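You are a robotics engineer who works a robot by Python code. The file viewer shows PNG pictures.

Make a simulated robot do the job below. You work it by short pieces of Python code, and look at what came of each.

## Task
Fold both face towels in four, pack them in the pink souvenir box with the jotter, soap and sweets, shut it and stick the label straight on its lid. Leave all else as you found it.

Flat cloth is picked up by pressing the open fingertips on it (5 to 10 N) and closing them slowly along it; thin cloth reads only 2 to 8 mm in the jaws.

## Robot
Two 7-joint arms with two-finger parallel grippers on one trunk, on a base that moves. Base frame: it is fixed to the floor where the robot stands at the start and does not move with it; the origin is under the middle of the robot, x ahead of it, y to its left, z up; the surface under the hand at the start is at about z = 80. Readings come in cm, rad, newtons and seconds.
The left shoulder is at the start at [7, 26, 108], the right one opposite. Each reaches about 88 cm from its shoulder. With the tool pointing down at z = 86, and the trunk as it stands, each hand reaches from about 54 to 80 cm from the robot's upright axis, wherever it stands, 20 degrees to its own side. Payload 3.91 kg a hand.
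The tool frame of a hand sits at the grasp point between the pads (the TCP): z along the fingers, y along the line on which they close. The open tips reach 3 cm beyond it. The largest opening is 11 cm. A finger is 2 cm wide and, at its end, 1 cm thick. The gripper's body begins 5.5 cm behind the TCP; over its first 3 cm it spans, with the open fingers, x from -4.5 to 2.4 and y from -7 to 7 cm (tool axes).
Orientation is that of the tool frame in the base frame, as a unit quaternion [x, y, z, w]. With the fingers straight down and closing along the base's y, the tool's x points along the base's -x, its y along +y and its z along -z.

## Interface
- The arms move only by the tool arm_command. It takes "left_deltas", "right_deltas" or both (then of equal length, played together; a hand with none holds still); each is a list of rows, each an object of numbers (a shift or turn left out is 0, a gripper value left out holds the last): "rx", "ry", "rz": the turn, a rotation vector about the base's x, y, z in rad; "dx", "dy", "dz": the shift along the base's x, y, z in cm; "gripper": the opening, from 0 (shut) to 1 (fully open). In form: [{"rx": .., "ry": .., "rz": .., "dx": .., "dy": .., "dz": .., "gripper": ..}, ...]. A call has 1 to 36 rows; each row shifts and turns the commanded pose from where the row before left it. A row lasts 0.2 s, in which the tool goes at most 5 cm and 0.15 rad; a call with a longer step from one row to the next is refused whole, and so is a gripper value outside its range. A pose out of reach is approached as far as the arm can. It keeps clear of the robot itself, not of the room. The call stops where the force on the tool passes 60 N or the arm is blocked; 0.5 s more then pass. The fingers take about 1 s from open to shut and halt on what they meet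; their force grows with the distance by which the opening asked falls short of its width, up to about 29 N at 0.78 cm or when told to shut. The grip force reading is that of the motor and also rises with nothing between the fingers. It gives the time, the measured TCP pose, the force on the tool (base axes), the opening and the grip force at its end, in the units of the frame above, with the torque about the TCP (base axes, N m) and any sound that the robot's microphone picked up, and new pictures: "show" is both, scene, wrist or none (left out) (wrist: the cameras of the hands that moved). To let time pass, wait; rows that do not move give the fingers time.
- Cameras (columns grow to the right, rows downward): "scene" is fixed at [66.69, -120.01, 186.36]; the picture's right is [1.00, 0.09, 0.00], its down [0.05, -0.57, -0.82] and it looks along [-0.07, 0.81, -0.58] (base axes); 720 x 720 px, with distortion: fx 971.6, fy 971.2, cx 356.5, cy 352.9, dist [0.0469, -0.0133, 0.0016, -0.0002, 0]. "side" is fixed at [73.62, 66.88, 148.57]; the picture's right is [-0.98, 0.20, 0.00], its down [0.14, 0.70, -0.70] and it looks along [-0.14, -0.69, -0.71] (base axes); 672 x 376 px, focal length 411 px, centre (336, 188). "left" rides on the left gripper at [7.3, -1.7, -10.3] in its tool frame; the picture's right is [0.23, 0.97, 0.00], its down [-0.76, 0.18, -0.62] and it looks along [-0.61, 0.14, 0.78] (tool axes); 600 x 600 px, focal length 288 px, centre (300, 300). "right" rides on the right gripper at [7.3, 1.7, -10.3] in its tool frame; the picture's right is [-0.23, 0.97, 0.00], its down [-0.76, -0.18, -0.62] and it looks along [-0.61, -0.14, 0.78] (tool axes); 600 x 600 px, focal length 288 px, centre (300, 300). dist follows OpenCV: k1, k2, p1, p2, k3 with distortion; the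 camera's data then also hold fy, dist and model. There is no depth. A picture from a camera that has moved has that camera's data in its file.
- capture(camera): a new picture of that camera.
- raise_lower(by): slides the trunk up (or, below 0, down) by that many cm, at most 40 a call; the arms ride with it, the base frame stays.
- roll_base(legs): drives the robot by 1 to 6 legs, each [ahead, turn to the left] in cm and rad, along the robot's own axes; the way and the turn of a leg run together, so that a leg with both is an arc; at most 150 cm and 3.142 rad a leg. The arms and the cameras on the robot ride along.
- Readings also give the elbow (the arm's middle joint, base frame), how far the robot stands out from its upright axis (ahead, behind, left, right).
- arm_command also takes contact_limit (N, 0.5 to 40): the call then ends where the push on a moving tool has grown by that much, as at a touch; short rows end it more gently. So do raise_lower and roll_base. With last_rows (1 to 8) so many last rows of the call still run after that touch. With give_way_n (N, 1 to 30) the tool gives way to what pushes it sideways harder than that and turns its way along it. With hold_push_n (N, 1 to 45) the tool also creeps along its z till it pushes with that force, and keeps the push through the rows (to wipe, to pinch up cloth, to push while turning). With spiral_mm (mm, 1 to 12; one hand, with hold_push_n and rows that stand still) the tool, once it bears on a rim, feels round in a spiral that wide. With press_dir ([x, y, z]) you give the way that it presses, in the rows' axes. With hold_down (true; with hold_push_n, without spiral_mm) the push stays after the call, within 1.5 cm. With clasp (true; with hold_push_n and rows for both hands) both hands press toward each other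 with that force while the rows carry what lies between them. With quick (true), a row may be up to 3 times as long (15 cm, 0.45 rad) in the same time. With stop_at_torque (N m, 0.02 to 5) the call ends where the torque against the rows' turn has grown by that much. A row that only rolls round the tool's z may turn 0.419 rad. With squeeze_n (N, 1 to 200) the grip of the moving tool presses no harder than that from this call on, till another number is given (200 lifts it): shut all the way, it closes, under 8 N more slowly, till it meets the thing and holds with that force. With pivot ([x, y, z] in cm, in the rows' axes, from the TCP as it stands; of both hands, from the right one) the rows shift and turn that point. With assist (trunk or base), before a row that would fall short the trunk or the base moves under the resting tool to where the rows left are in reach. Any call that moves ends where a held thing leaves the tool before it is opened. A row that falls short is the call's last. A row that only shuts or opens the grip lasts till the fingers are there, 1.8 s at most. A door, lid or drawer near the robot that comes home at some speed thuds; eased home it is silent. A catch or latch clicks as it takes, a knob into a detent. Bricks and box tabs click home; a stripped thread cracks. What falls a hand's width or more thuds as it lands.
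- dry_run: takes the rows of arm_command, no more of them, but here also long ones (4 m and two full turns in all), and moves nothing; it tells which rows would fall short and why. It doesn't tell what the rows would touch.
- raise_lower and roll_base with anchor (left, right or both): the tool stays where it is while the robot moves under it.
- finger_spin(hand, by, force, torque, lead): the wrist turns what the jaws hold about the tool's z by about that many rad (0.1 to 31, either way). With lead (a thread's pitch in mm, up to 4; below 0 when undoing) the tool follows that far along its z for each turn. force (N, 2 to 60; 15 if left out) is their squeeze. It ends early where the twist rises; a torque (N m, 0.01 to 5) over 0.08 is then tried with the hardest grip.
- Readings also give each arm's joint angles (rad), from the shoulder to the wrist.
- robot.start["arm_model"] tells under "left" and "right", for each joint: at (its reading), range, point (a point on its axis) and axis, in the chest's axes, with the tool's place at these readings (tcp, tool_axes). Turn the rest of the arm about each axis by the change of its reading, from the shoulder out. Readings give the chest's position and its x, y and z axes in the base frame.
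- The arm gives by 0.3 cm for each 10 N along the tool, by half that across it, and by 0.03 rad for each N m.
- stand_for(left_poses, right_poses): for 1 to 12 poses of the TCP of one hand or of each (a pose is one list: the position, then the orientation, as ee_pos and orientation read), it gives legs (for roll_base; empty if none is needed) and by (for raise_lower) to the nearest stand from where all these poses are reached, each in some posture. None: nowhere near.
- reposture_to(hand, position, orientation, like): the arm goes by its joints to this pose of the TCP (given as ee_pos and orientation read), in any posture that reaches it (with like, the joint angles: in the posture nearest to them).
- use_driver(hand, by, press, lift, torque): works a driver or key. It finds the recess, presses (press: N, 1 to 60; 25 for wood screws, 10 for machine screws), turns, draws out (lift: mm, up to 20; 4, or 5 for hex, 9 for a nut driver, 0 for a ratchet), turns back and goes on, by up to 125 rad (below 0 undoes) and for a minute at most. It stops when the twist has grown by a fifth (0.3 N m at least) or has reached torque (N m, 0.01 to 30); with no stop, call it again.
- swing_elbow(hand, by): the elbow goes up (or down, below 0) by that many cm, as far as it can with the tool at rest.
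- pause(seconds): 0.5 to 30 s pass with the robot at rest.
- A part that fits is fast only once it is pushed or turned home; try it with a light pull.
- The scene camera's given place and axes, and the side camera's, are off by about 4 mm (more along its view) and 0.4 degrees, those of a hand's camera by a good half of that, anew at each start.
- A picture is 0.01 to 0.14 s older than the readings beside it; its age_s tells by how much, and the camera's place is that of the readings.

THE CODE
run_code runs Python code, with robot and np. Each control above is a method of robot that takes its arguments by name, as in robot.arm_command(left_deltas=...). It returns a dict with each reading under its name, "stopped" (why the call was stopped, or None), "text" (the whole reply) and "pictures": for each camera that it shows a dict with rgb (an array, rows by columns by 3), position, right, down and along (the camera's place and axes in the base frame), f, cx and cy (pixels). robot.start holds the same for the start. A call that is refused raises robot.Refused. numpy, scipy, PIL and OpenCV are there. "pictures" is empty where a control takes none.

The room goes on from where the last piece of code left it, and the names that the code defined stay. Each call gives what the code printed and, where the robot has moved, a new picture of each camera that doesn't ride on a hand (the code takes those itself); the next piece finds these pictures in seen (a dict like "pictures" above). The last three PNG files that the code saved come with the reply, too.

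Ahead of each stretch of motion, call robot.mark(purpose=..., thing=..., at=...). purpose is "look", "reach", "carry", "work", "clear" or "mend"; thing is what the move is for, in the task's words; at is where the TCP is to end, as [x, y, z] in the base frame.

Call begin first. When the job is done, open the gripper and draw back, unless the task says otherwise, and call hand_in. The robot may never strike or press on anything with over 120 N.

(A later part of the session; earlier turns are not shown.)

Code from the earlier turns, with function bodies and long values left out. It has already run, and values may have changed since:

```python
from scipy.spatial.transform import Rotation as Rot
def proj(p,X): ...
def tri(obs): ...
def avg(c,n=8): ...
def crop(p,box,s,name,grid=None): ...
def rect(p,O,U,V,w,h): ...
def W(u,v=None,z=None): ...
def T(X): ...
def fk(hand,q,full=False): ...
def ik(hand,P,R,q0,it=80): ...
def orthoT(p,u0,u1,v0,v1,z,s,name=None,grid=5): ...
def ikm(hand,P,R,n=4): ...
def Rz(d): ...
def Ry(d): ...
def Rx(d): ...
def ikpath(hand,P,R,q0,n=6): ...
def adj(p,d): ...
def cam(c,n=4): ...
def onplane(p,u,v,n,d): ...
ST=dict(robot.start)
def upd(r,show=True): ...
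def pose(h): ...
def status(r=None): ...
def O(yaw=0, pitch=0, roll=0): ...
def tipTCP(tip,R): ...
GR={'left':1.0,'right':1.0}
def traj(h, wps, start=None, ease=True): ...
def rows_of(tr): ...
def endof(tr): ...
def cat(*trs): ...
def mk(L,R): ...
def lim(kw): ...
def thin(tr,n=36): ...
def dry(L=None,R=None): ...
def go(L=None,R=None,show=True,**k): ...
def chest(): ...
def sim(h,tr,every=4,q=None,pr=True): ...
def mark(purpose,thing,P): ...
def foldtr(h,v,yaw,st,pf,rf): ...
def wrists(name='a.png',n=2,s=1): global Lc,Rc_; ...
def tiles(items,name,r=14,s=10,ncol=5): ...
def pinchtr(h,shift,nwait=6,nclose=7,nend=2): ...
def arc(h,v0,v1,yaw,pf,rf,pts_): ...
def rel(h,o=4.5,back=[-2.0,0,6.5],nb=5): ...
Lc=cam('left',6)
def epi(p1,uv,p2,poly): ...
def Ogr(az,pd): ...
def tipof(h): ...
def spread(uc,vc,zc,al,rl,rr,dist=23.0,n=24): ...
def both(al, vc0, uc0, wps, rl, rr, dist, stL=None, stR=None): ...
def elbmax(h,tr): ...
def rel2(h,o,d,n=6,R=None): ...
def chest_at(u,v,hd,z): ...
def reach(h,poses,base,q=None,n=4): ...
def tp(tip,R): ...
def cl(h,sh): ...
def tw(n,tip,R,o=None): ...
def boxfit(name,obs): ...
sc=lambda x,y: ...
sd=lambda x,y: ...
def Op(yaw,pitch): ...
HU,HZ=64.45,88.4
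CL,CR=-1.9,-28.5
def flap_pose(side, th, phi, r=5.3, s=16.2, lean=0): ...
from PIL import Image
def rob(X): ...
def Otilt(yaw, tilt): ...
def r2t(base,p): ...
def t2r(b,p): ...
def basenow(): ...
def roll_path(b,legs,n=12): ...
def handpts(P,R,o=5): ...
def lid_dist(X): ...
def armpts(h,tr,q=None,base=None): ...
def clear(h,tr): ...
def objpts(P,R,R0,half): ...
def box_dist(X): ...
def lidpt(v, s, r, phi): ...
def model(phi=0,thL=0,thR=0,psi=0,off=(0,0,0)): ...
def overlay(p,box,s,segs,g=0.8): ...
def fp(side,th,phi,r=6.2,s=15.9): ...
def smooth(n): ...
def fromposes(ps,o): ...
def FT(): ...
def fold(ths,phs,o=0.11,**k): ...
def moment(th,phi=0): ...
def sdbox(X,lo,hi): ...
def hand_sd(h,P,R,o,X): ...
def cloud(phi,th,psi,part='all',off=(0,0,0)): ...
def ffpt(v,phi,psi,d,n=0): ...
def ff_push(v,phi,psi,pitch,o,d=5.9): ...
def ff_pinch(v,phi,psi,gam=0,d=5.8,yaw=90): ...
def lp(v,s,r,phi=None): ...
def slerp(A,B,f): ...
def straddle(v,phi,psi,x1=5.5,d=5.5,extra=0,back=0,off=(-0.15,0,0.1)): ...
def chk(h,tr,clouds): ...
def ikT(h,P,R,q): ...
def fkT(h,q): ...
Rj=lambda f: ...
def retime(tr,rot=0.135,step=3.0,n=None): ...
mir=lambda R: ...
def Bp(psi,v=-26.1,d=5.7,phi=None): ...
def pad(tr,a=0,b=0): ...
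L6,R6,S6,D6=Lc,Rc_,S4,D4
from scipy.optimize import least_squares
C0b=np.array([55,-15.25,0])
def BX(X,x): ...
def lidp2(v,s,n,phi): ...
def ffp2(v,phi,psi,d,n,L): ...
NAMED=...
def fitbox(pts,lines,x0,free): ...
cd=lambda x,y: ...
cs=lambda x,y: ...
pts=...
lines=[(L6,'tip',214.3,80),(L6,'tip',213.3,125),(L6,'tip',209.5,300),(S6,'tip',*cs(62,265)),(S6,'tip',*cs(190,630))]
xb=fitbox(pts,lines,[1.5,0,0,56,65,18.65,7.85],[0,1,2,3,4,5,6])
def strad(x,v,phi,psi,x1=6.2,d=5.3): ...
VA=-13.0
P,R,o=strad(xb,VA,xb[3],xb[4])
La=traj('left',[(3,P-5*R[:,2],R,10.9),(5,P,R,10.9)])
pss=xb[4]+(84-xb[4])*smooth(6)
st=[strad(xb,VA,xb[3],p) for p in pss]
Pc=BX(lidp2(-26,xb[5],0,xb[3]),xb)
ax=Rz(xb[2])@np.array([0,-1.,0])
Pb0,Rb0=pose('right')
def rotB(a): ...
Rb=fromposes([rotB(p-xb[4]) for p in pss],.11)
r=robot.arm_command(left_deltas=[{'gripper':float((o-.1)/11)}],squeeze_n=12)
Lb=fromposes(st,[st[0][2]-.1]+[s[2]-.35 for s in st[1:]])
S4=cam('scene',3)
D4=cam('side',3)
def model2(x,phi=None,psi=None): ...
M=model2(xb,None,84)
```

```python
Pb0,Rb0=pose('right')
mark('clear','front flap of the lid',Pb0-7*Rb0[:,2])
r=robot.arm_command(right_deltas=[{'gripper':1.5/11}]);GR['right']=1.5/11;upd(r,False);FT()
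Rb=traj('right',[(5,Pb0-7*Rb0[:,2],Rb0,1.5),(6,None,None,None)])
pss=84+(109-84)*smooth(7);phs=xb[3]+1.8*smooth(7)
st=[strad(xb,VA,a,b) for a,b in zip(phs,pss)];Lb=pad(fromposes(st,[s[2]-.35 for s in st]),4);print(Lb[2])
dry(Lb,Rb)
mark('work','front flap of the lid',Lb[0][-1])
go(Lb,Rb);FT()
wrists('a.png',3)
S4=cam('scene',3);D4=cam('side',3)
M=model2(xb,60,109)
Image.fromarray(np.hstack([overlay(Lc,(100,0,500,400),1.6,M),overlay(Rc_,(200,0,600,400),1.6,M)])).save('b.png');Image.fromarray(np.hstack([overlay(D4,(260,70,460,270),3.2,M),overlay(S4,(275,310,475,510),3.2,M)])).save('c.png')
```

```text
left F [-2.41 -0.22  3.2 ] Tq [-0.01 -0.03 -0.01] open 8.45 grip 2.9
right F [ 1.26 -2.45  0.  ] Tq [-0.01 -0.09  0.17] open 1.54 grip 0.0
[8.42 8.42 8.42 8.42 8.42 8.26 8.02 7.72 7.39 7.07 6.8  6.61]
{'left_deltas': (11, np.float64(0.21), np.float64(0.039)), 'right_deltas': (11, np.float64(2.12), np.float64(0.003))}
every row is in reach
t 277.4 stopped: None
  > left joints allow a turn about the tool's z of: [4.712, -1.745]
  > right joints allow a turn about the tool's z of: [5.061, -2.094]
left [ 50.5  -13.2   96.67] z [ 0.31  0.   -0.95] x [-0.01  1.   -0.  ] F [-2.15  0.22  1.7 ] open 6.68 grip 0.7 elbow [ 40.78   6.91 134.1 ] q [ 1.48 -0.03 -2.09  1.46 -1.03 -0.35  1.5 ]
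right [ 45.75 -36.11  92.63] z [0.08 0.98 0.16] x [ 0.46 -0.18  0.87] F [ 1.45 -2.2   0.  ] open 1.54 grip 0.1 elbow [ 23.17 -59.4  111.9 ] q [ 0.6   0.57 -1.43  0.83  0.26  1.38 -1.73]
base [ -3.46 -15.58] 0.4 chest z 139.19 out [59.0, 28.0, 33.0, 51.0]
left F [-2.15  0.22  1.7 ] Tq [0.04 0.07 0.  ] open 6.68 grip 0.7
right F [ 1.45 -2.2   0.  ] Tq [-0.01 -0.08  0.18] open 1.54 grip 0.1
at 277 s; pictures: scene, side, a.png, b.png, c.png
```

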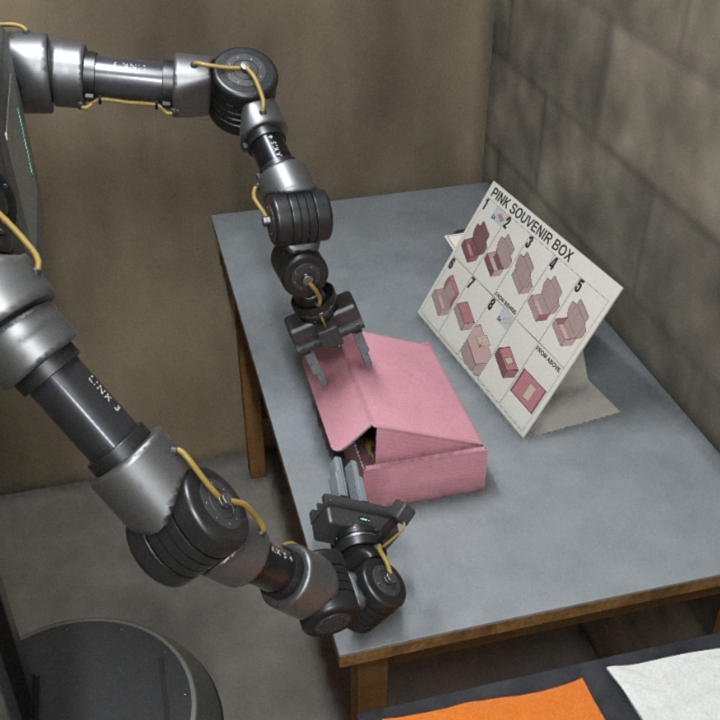

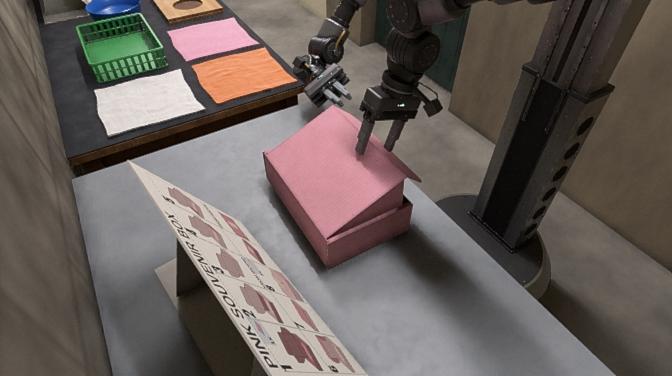

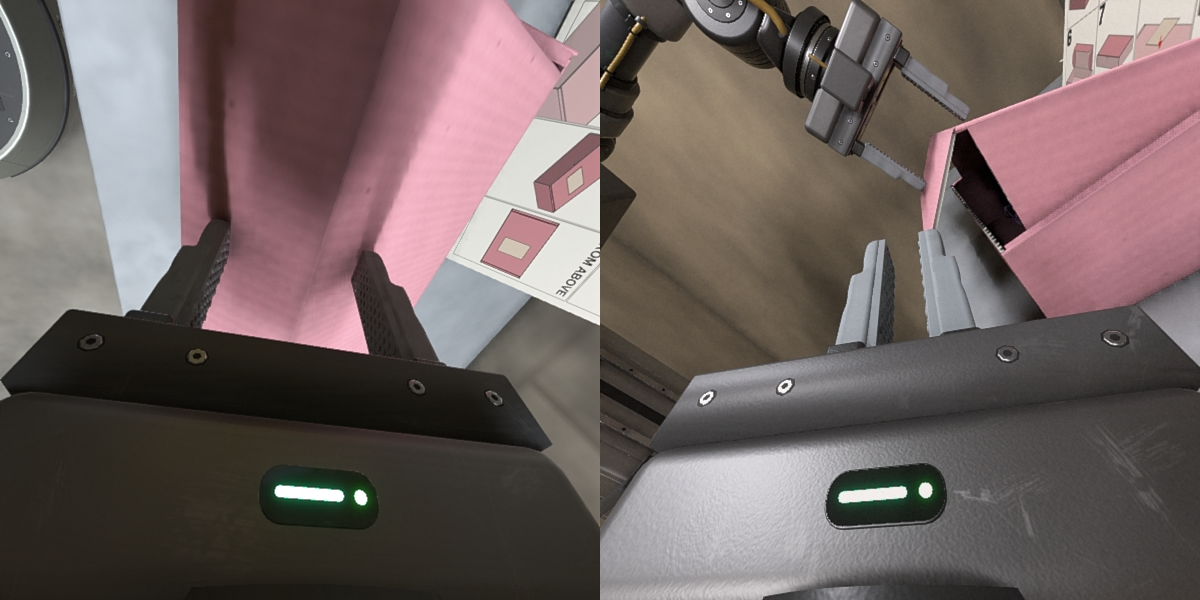

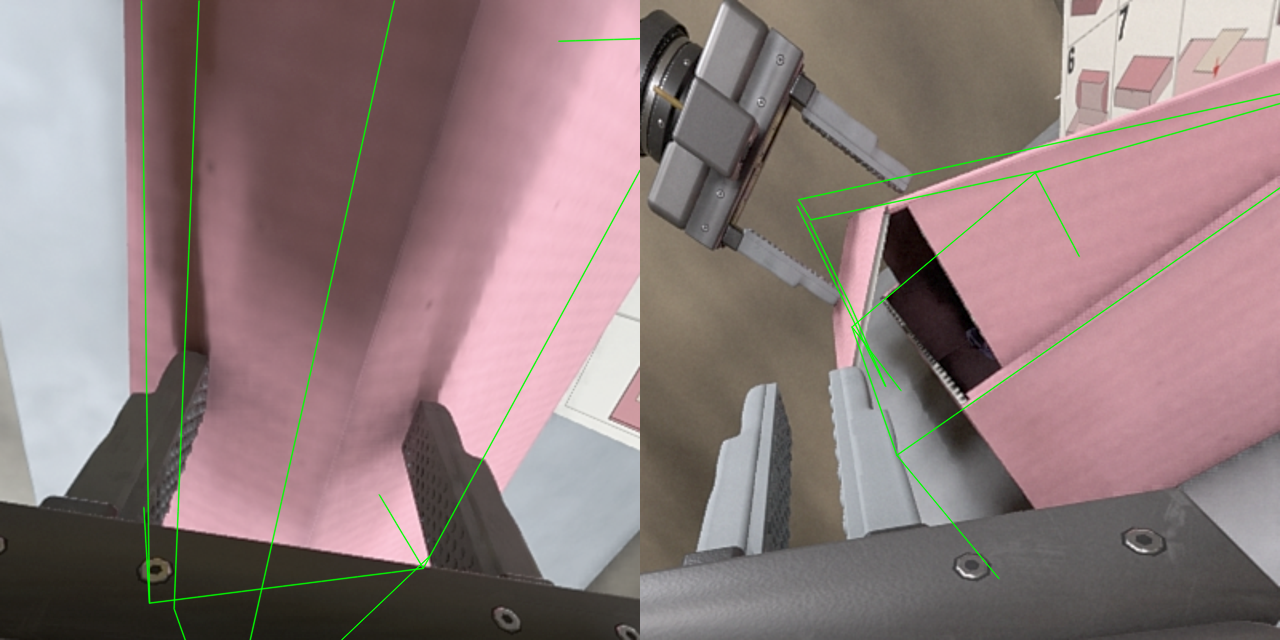

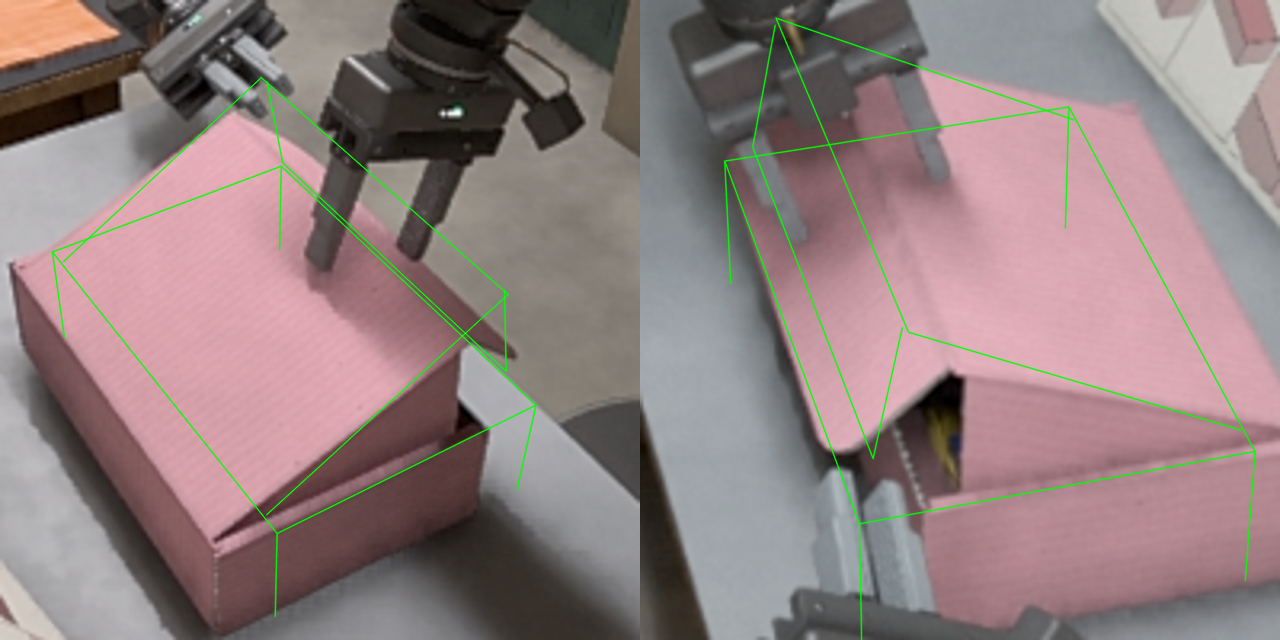

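```python
L7,R7,S7,D7=Lc,Rc_,S4,D4
crop(R7,(300,90,460,290),5,'a.png',20)
crop(S7,(295,320,495,510),4.8,'b.png',20)
crop(D7,(255,95,435,275),5,'c.png',20)
```

```text
at 277 s; pictures: a.png, b.png, c.png
```

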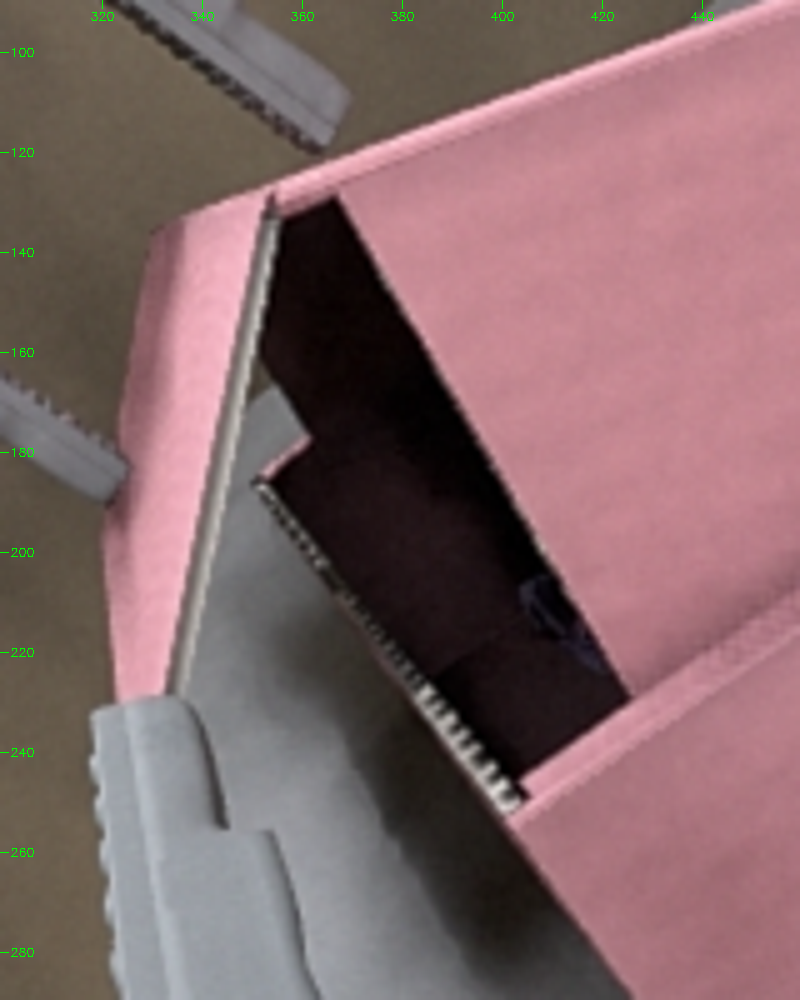

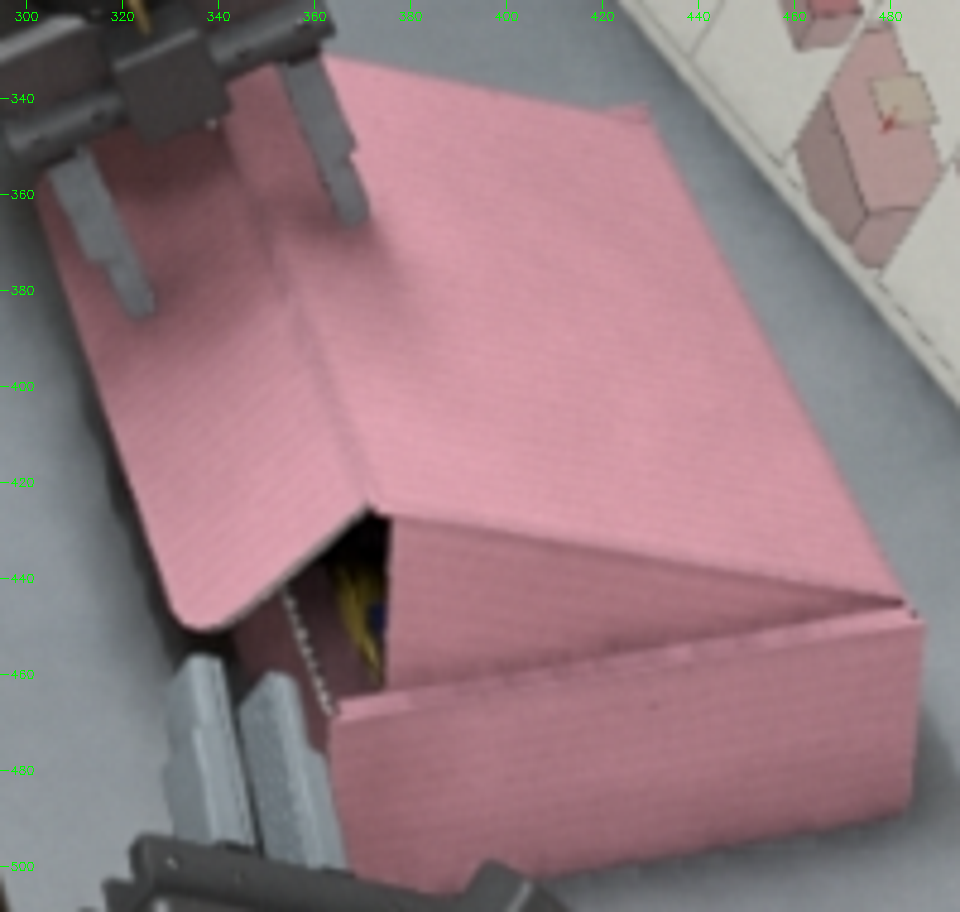

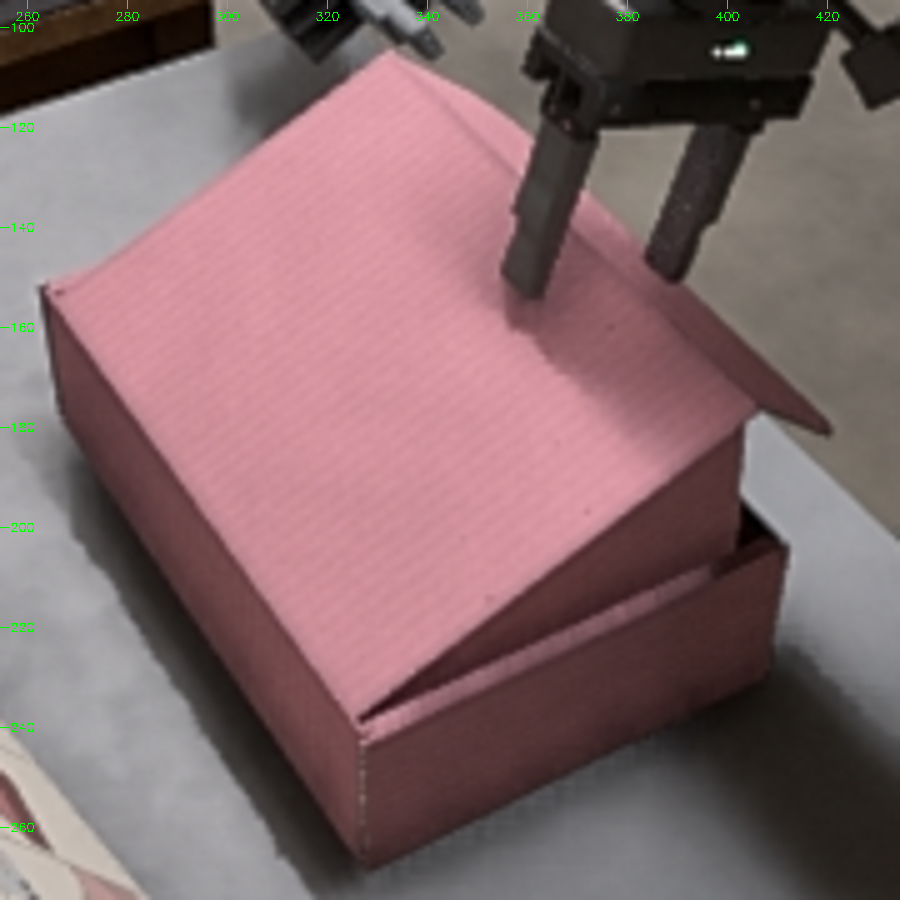

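```python
cd=lambda x,y:(255+x/5-.5,95+y/5-.5);cs=lambda x,y:(295+x/4.8-.5,320+y/4.8-.5);cr=lambda x,y:(300+x/5-.5,90+y/5-.5)
pts=[(D7,'BRt',*cd(42,285)),(D7,'BLt',*cd(363,742)),(D7,'BLb',*cd(365,868)),(D7,'FLt',*cd(789,547)),(D7,'FLb',*cd(771,670)),(D7,'CrL',*cd(757,405)),(D7,'CrR',*cd(392,50)),
(R7,'FLt',*cr(252,480)),(R7,'FRt',*cr(508,824)),(R7,'CrR',*cr(274,184)),
(S7,'CrR',*cs(370,502)),(S7,'BLt',*cs(649,103)),(S7,'BRt',*cs(924,623)),(S7,'BRb',*cs(910,803)),(S7,'FRt',*cs(331,722))]
lines=[(R7,'tip',*cr(105,560)),(R7,'tip',*cr(115,690)),(S7,'tip',*cs(50,260)),(S7,'tip',*cs(165,590)),(L7,'tip',180,30),(L7,'tip',181.5,220)]
xc=fitbox(pts,lines,[4.5,0,0,66,60,18.95,7.62],[0,1,2,3,4,5,6])
xc=fitbox(pts,lines,[4.5,0,0,66,60,18.9,7.7],[0,1,2,3,4])
def unBX(X,x): return (np.asarray(X,float)-C0b-[x[0],x[1],0])@Rz(x[2])+C0b
def tips_on(x,h='left'):
    P,R=pose(h);o=ST[h+'_opening']
    for nm,sg in(('front',-1),('top',1)):
        y=R[:,1]*np.sign(R[0,1]);X=unBX(P+3*R[:,2]+sg*o/2*y,x);C=lidp2(X[1],x[5],0,x[3]);a=np.radians(x[3]+(x[4] if sg<0 else 0))
        print(nm,BX(X,x),'along',round((X-C)@[-np.sin(a),0,np.cos(a)],2),'off',round((X-C)@[np.cos(a),0,np.sin(a)],2))
tips_on(xc)
print('crease',BX(lidp2(-13,xc[5],0,xc[3]),xc),'tip',BX(ffp2(-13,xc[3],xc[4],xc[6],0,xc[5]),xc))
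```

```text
du,dv,yaw,phi,psi,L,D [ 4.79 -0.31 -0.68 66.98 63.08 18.8   7.63]
[-0.3  0.5  0.4  0.5  0.8  1.1  0.1 -0.5 -1.3  1.5 -1.1 -0.2 -0.3  0.3  1.7  1.8  0.4  0.7 -0.5  0.9  1.9 -1.9 -0.1  0.   0.  -0.6 -0.8  2.3 -0.  -0.6  0.6
  0.3  2.2  1.3 -0.7 -0.3]
du,dv,yaw,phi,psi,L,D [ 4.83 -0.32 -0.68 66.95 64.17 18.9   7.7 ]
[-0.5  0.6  0.1  0.6  0.6  1.2 -0.1 -0.4 -1.5  1.6 -0.9 -0.5 -0.1  0.   2.   1.6  1.   0.3 -1.7  0.8  1.6 -2.1  0.1  0.   0.3 -0.6 -0.5  2.3  0.3 -0.6  1.
  0.9  2.   1.1 -1.  -0.5]
front [ 48.27 -13.22  92.78] along 4.74 off 0.13
top [ 54.61 -13.18  94.86] along -2.84 off 0.19
crease [ 51.92 -13.22  95.8 ] tip [ 46.12 -13.16  90.74]
at 277 s; pictures: none, as the robot has not moved
```

```python
def armseg(h,q,base):
    c,A=chest_at(*base);pw=T(fk(h,q,True)[2]@A.T+c);P=T(A@fk(h,q)[0]+c)
    return np.vstack([np.linspace(pw[1],pw[3],8),np.linspace(pw[3],pw[4],8),np.linspace(pw[4],pw[6],4),np.linspace(pw[6],(P+pw[6])/2,2)])
xe=xc.copy();xe[0]=1.0
Aps=[pose('left'),strad(xe,VA,60,110,5.5,4.8)[:2],strad(xe,VA,71,107,5.5,4.8)[:2]]
for u0,cz in [(-3.46,139),(-3.46,125),(-3.46,115),(3,139),(3,125),(8,139),(8,130),(12,139)]:
    base=(u0,-15.58,0.4,cz)
    oa=reach('left',Aps,base);s=f'u{u0} cz{cz} A:{[float(round(a[0],3)) for a in oa]} '
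    for yaw,pt,rl in[(90,5,30),(90,12,30),(90,5,45),(90,10,15)]:
        R=Ry(-pt)@O(yaw,0,rl)
        ob=reach('right',[tp([62,-36,93],R),tp([71.5,-17,85],R),tp([67,-17,85],R)],base,n=10)
        a=armseg('left',oa[1][2],base);b=armseg('right',ob[2][2],base);dm=np.linalg.norm(a[:,None]-b[None],axis=2).min()
        s+=f'| B{pt},{rl}: {ob[1][0]:.3f} d{dm:.0f} '
    print(s)
```

```text
u-3.46 cz139 A:[0.0, 0.0, 0.0] | B5,30: 0.236 d19 | B12,30: 0.184 d18 | B5,45: 0.271 d21 | B10,15: 0.182 d14 
u-3.46 cz125 A:[0.0, 0.0, 0.0] | B5,30: 0.076 d16 | B12,30: 0.001 d20 | B5,45: 0.077 d24 | B10,15: 0.072 d16 
u-3.46 cz115 A:[0.0, 0.0, 0.0] | B5,30: 0.001 d17 | B12,30: 0.001 d21 | B5,45: 0.001 d21 | B10,15: 0.000 d15 
u3 cz139 A:[0.0, 0.0, 0.0] | B5,30: 0.054 d21 | B12,30: 0.001 d20 | B5,45: 0.094 d24 | B10,15: 0.001 d15 
u3 cz125 A:[0.0, 0.0, 0.0] | B5,30: 0.000 d22 | B12,30: 0.000 d21 | B5,45: 0.000 d24 | B10,15: 0.000 d19 
u8 cz139 A:[0.0, 0.0, 0.0] | B5,30: 0.001 d22 | B12,30: 0.000 d21 | B5,45: 0.000 d24 | B10,15: 0.000 d19 
u8 cz130 A:[0.0, 0.0, 0.0] | B5,30: 0.000 d22 | B12,30: 0.000 d21 | B5,45: 0.000 d24 | B10,15: 0.000 d19 
u12 cz139 A:[0.0, 0.0, 0.001] | B5,30: 0.000 d22 | B12,30: 0.000 d21 | B5,45: 0.000 d24 | B10,15: 0.000 d19
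at 277 s; pictures: none, as the robot has not moved
```

```python
def cloud2(x,phi=None,psi=None,part='all'):
    return BX(cloud(x[3] if phi is None else phi,90,x[4] if psi is None else psi,part),x)
CARD=np.array([(1-a)*((1-b)*np.array([74.3,20.6,80])+b*np.array([79.8,-21,80]))+a*((1-b)*np.array([89,22,106.3])+b*np.array([94.6,-19,106.3])) for a in np.linspace(0,1,25) for b in np.linspace(0,1,35)])
for cz in (119,115,111):
  base=(-3.46,-15.58,0.4,cz)
  qL=reach('left',[pose('left')],base,n=12)[-1];qR=reach('right',[pose('right')],base,n=12)[-1];print(cz,'anchored',qL[0],qL[2],qR[0],qR[1],qR[2])
  for pt,rl in[(5,25),(8,25)]:
    RB=Ry(-pt)@O(180,0,rl);Rn=pose('right')[1]
    Bk=retime(traj('right',[tw(5,[56,-36,93],slerp(Rn,RB,.4),3),tw(5,[68,-32,92.5],slerp(Rn,RB,.85),4.5),tw(5,[72,-18,90.5],RB,5),tw(4,[72,-14.5,85.7],RB,5)]))
    ap=armpts('right',Bk,qR[2],base);aL=armseg('left',qL[2],base)
    print(' ',pt,rl,lim(mk(None,Bk)),'e',max(a[1] for a in ap).round(3),'arm-arm',min(np.linalg.norm(aL[:,None]-armseg('right',a[2],base)[None],axis=2).min() for a in ap).round(1),ap[-1][2])
Cc=cloud2(xc);chk('right',Bk,lambda i:Cc);chk('right',Bk,lambda i:CARD)
xe=xc.copy();xe[0]=1.0
for pt in(5,8):
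    RB=Ry(-pt)@O(180,0,25);print(pt,hand_sd('right',*tp([66.9,-14.5,85.7],RB),5,cloud2(xe,59,110)))
```

```text
119 anchored 0.0009977962231679713 [ 1.85  0.04 -1.86  1.71 -1.29 -0.08  1.66] 3.6052536598797193e-06 [ 21.63 -71.11 103.32] [ 0.83  0.98 -1.45  1.64  0.18  0.93 -1.58]
  5 25 {'right_deltas': (20, np.float64(2.99), np.float64(0.134))} e 0.078 arm-arm 16.8 [ 1.53 -0.18 -2.54  0.36 -0.27  0.98 -0.13]
  8 25 {'right_deltas': (20, np.float64(2.96), np.float64(0.133))} e 0.032 arm-arm 16.0 [ 1.5  -0.2  -2.54  0.31 -0.32  0.95 -0.21]
115 anchored 7.074925474595914e-06 [ 1.92  0.05 -1.81  1.71 -1.33 -0.01  1.66] 4.827160397011732e-06 [ 21.27 -72.25 101.22] [ 0.88  1.03 -1.42  1.73  0.16  0.88 -1.53]
  5 25 {'right_deltas': (20, np.float64(2.99), np.float64(0.134))} e 0.074 arm-arm 16.3 [ 1.59 -0.19 -2.54  0.36 -0.3   1.03 -0.13]
  8 25 {'right_deltas': (20, np.float64(2.96), np.float64(0.133))} e 0.002 arm-arm 15.0 [ 1.55 -0.23 -2.54  0.26 -0.39  1.03 -0.24]
111 anchored 1.0732924901321116e-05 [ 1.98  0.05 -1.78  1.7  -1.36  0.07  1.64] 6.4550170365400085e-06 [ 20.95 -73.16  98.98] [ 0.93  1.07 -1.39  1.81  0.14  0.83 -1.47]
  5 25 {'right_deltas': (20, np.float64(2.99), np.float64(0.134))} e 0.038 arm-arm 16.0 [ 1.64 -0.2  -2.54  0.34 -0.36  1.1  -0.15]
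  8 25 {'right_deltas': (20, np.float64(2.96), np.float64(0.133))} e 0.001 arm-arm 14.5 [ 1.61 -0.24 -2.48  0.24 -0.54  1.07 -0.35]
 fing [4.3 4.7 4.7 5.6 6.1 6.2 5.9 5.2 4.5 4.1 3.9 3.3 1.9 1.8 1.9 1.9 1.9 1.7 1.2 1.  0.9]
 body [10.8 11.5 12.4 13.2 13.7 13.3 12.  10.9 10.3 10.1  9.5  8.8  8.   7.1  6.4  6.2  5.8  4.9  3.4  2.1  1.5]
 fing [36.6 35.8 34.4 32.7 31.1 29.5 27.9 26.1 24.1 22.2 20.  17.9 15.9 14.1 12.3 10.9 10.2  9.6  8.7  7.8  7.5]
 body [35.9 36.  35.9 35.6 35.3 34.9 34.1 33.  31.3 28.6 25.7 23.  20.1 17.3 14.7 12.5 11.2 10.3  9.2  8.3  7.9]
5 (np.float64(-0.14893615863736587), np.float64(1.0156558748968336))
8 (np.float64(-0.297036071184274), np.float64(0.6638019340407497))
at 277 s; pictures: none, as the robot has not moved
```

```python
mark('mend','box',pose('right')[0]+[11,0,0])
upd(robot.roll_base(legs=[[11,0]],anchor='left'));FT()
base=(*basenow(),ST['chest position'][2])
RB=Ry(-5)@O(180,0,25);Rn=pose('right')[1]
Bk=retime(traj('right',[tw(6,[66.5,-33.5,92.5],slerp(Rn,RB,.62),4),tw(5,[71.8,-20,91],RB,5),tw(4,[72,-14.5,85.7],RB,5)]))
ap=armpts('right',Bk);aL=armseg('left',np.array(ST['left_joint angles']),base)
print(lim(mk(None,Bk)),'e',max(a[1] for a in ap).round(3),'arm-arm',min(np.linalg.norm(aL[:,None]-armseg('right',a[2],base)[None],axis=2).min() for a in ap).round(1),ap[-1][2])
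chk('right',Bk,lambda i:Cc);dry(None,Bk)
S4=cam('scene',3);D4=cam('side',3);M=model2(xc)
Image.fromarray(np.hstack([overlay(D4,(250,80,450,280),3.2,M),overlay(S4,(295,310,495,510),3.2,M)])).save('c.png')
```

```text
t 280.4 stopped: None
left [ 50.65 -13.13  96.66] z [ 0.31  0.   -0.95] x [-0.01  1.   -0.  ] F [-0.44  0.26  1.9 ] open 6.65 grip 0.1 elbow [ 51.57   5.36 133.5 ] q [ 1.46 -0.07 -2.1   1.82 -1.19 -0.53  1.91]
right [ 56.88 -35.96  92.64] z [0.08 0.98 0.16] x [ 0.46 -0.18  0.87] F [ 1.1  -2.29  0.4 ] open 1.54 grip 0.0 elbow [ 34.34 -59.28 111.8 ] q [ 0.6   0.57 -1.43  0.83  0.26  1.38 -1.73]
base [  8.14 -15.64] 0.6 chest z 139.15 out [55.0, 28.0, 32.0, 51.0]
left F [-0.44  0.26  1.9 ] Tq [-0.02  0.02 -0.02] open 6.65 grip 0.1
right F [ 1.1  -2.29  0.4 ] Tq [-0.05 -0.08  0.14] open 1.54 grip 0.0
{'right_deltas': (18, np.float64(2.85), np.float64(0.128))} e 0.001 arm-arm 17.4 [ 1.16 -0.16 -1.98  0.33 -0.72  0.45 -0.86]
 fing [3.9 3.8 3.8 3.7 3.7 3.8 4.  4.2 4.2 3.6 2.  1.3 1.6 1.8 1.8 1.6 1.3 1.2 1.1]
 body [10.2 10.4 10.6 10.8 10.4 10.2 10.2 10.3 10.4  9.3  8.1  7.3  6.6  6.6  6.4  5.4  3.9  2.4  1.8]
{'right_deltas': (18, np.float64(2.85), np.float64(0.128))}
every row is in reach
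at 280 s; pictures: scene, side, c.png
```

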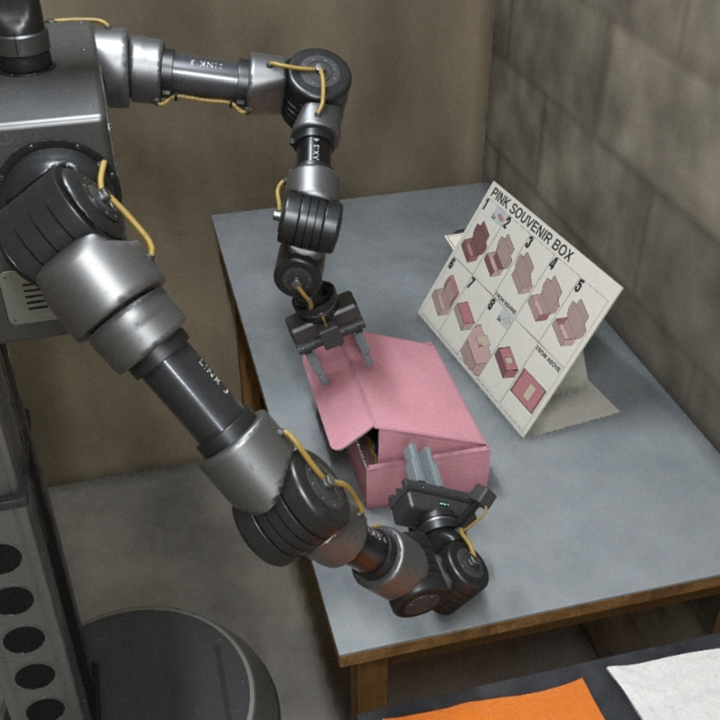

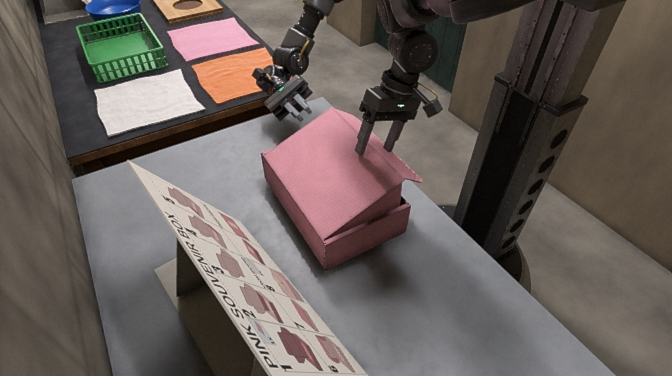

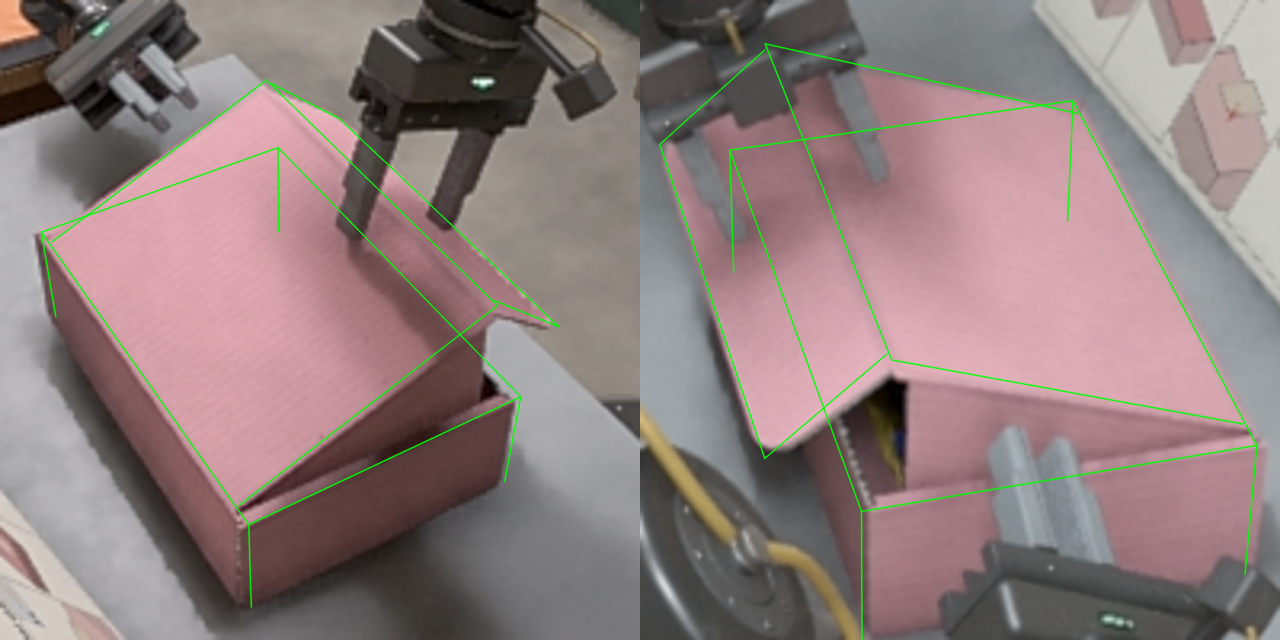

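```python
xd=xc.copy();xd[0]=5.3;xd[3]=68.5;xd[4]=56
RB=Ry(-7)@O(180,0,25)
Bk=retime(traj('right',[tw(6,[67,-33.5,92.5],slerp(Rn,RB,.62),4),tw(5,[72.2,-20,91],RB,5),tw(4,[72.3,-14.5,85.8],RB,5)]))
Cd=cloud2(xd);chk('right',Bk,lambda i:Cd);chk('right',Bk,lambda i:CARD)
t=robot.dry_run(**mk(None,Bk))['text'];print(t)
if 'every row' in t:
    mark('mend','box',Bk[0][-1])
    go(None,Bk);FT()
    wrists('a.png',2)
```

```text
fing [3.9 3.8 3.8 3.7 3.7 3.9 4.1 4.3 4.3 3.6 1.9 1.4 1.6 1.8 1.7 1.5 1.1 0.9 0.9]
 body [10.2 10.4 10.6 10.8 10.5 10.3 10.3 10.5 10.3  9.2  8.   7.2  6.5  6.6  6.2  5.3  3.7  2.3  1.6]
 fing [27.1 26.5 25.6 24.4 23.4 22.5 21.7 21.  20.3 18.7 16.5 14.4 12.7 11.3 10.4  9.7  8.6  7.7  7.3]
 body [27.8 28.3 28.6 28.7 28.6 28.6 28.6 28.4 27.6 25.3 21.9 18.9 16.  13.4 11.5 10.4  9.1  8.   7.5]
every row is in reach
t 284.3 stopped: None
  > right joints allow a turn about the tool's z of: [4.014, -2.793]
left [ 50.62 -13.12  96.69] z [ 0.31  0.   -0.95] x [-0.01  1.   -0.  ] F [-1.45  0.09  1.6 ] open 6.67 grip 0.4 elbow [ 51.57   5.36 133.5 ] q [ 1.46 -0.08 -2.1   1.83 -1.19 -0.53  1.91]
right [ 71.97 -15.75  88.49] z [ 0.11  0.42 -0.9 ] x [ 0.99 -0.    0.12] F [ 0.3  -1.27 -0.4 ] open 5.04 grip 0.1 elbow [ 48.57 -34.07 123.3 ] q [ 1.16 -0.11 -1.87  0.42 -0.73  0.33 -0.92]
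base [  8.13 -15.64] 0.6 chest z 139.15 out [73.0, 28.0, 32.0, 32.0]
left F [-1.45  0.09  1.6 ] Tq [ 0.01  0.04 -0.01] open 6.67 grip 0.4
right F [ 0.3  -1.27 -0.4 ] Tq [0.17 0.01 0.05] open 5.04 grip 0.1
at 284 s; pictures: scene, side, a.png
```

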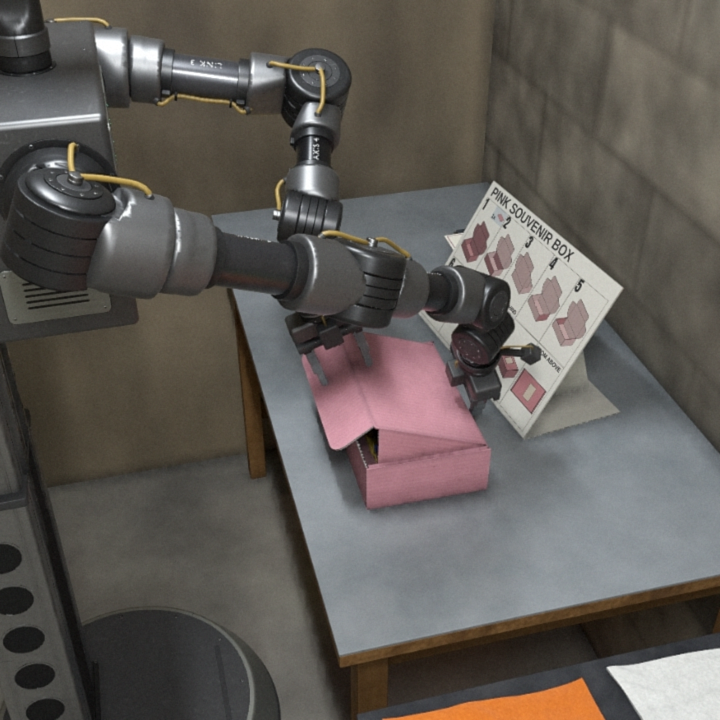

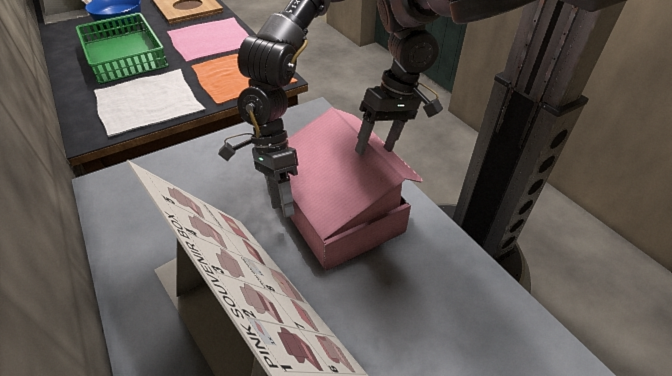

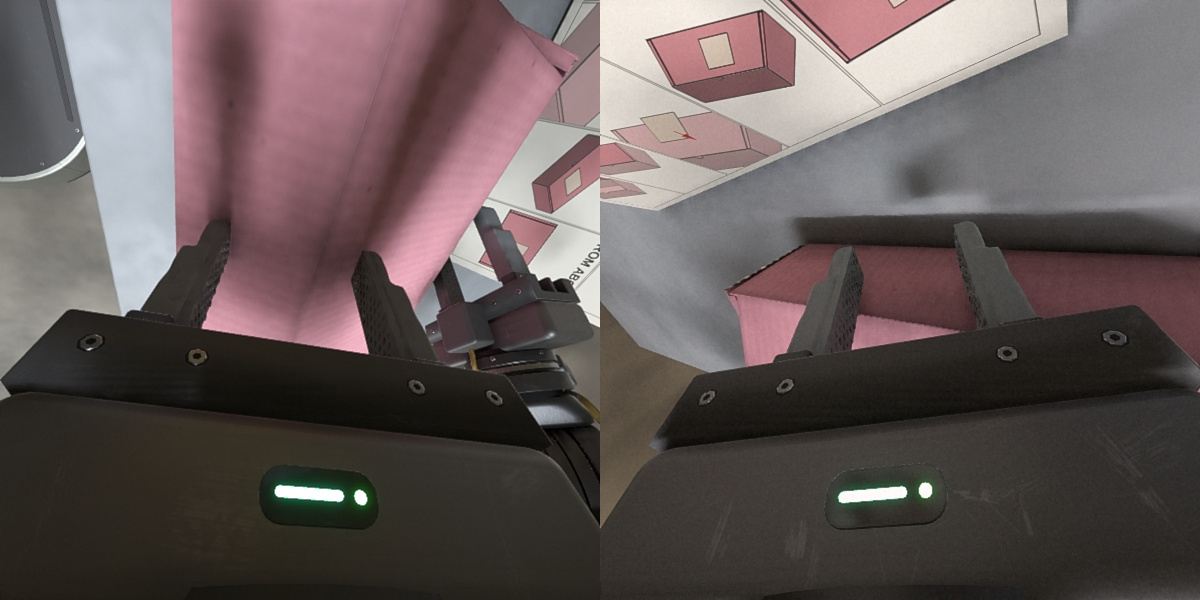

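```python
P0,_=pose('right')
Rr=traj('right',[(7,P0+[-3.4,0,0],RB,None)])
mark('mend','box',Rr[0][-1])
go(None,Rr,contact_limit=14);FT()
wrists('a.png',2)
S8=cam('scene',3);D8=cam('side',3);L8=Lc
crop(S8,(295,320,495,510),4.8,'b.png',20)
crop(D8,(255,95,435,275),5,'c.png',20)
```

```text
t 286.5 stopped: None
  > right joints allow a turn about the tool's z of: [5.411, -2.793]
left [ 50.46 -13.14  96.67] z [ 0.3   0.   -0.95] x [-0.01  1.    0.  ] F [-5.88 -0.16  1.7 ] open 6.74 grip 2.6 elbow [ 51.57   5.36 133.5 ] q [ 1.46 -0.07 -2.1   1.83 -1.19 -0.53  1.91]
right [ 68.86 -15.83  88.64] z [ 0.11  0.42 -0.9 ] x [ 0.99 -0.01  0.12] F [ 7.19 -1.56  0.7 ] open 5.03 grip 0.1 elbow [ 49.14 -40.31 123.  ] q [ 1.15  0.06 -1.75  0.81 -0.75  0.07 -0.85]
base [  8.13 -15.64] 0.6 chest z 139.15 out [70.0, 28.0, 32.0, 33.0]
left F [-5.88 -0.16  1.7 ] Tq [-0.01  0.21 -0.05] open 6.74 grip 2.6
right F [ 7.19 -1.56  0.7 ] Tq [ 0.15  0.06 -0.05] open 5.03 grip 0.1
at 286 s; pictures: scene, side, a.png, b.png, c.png
```

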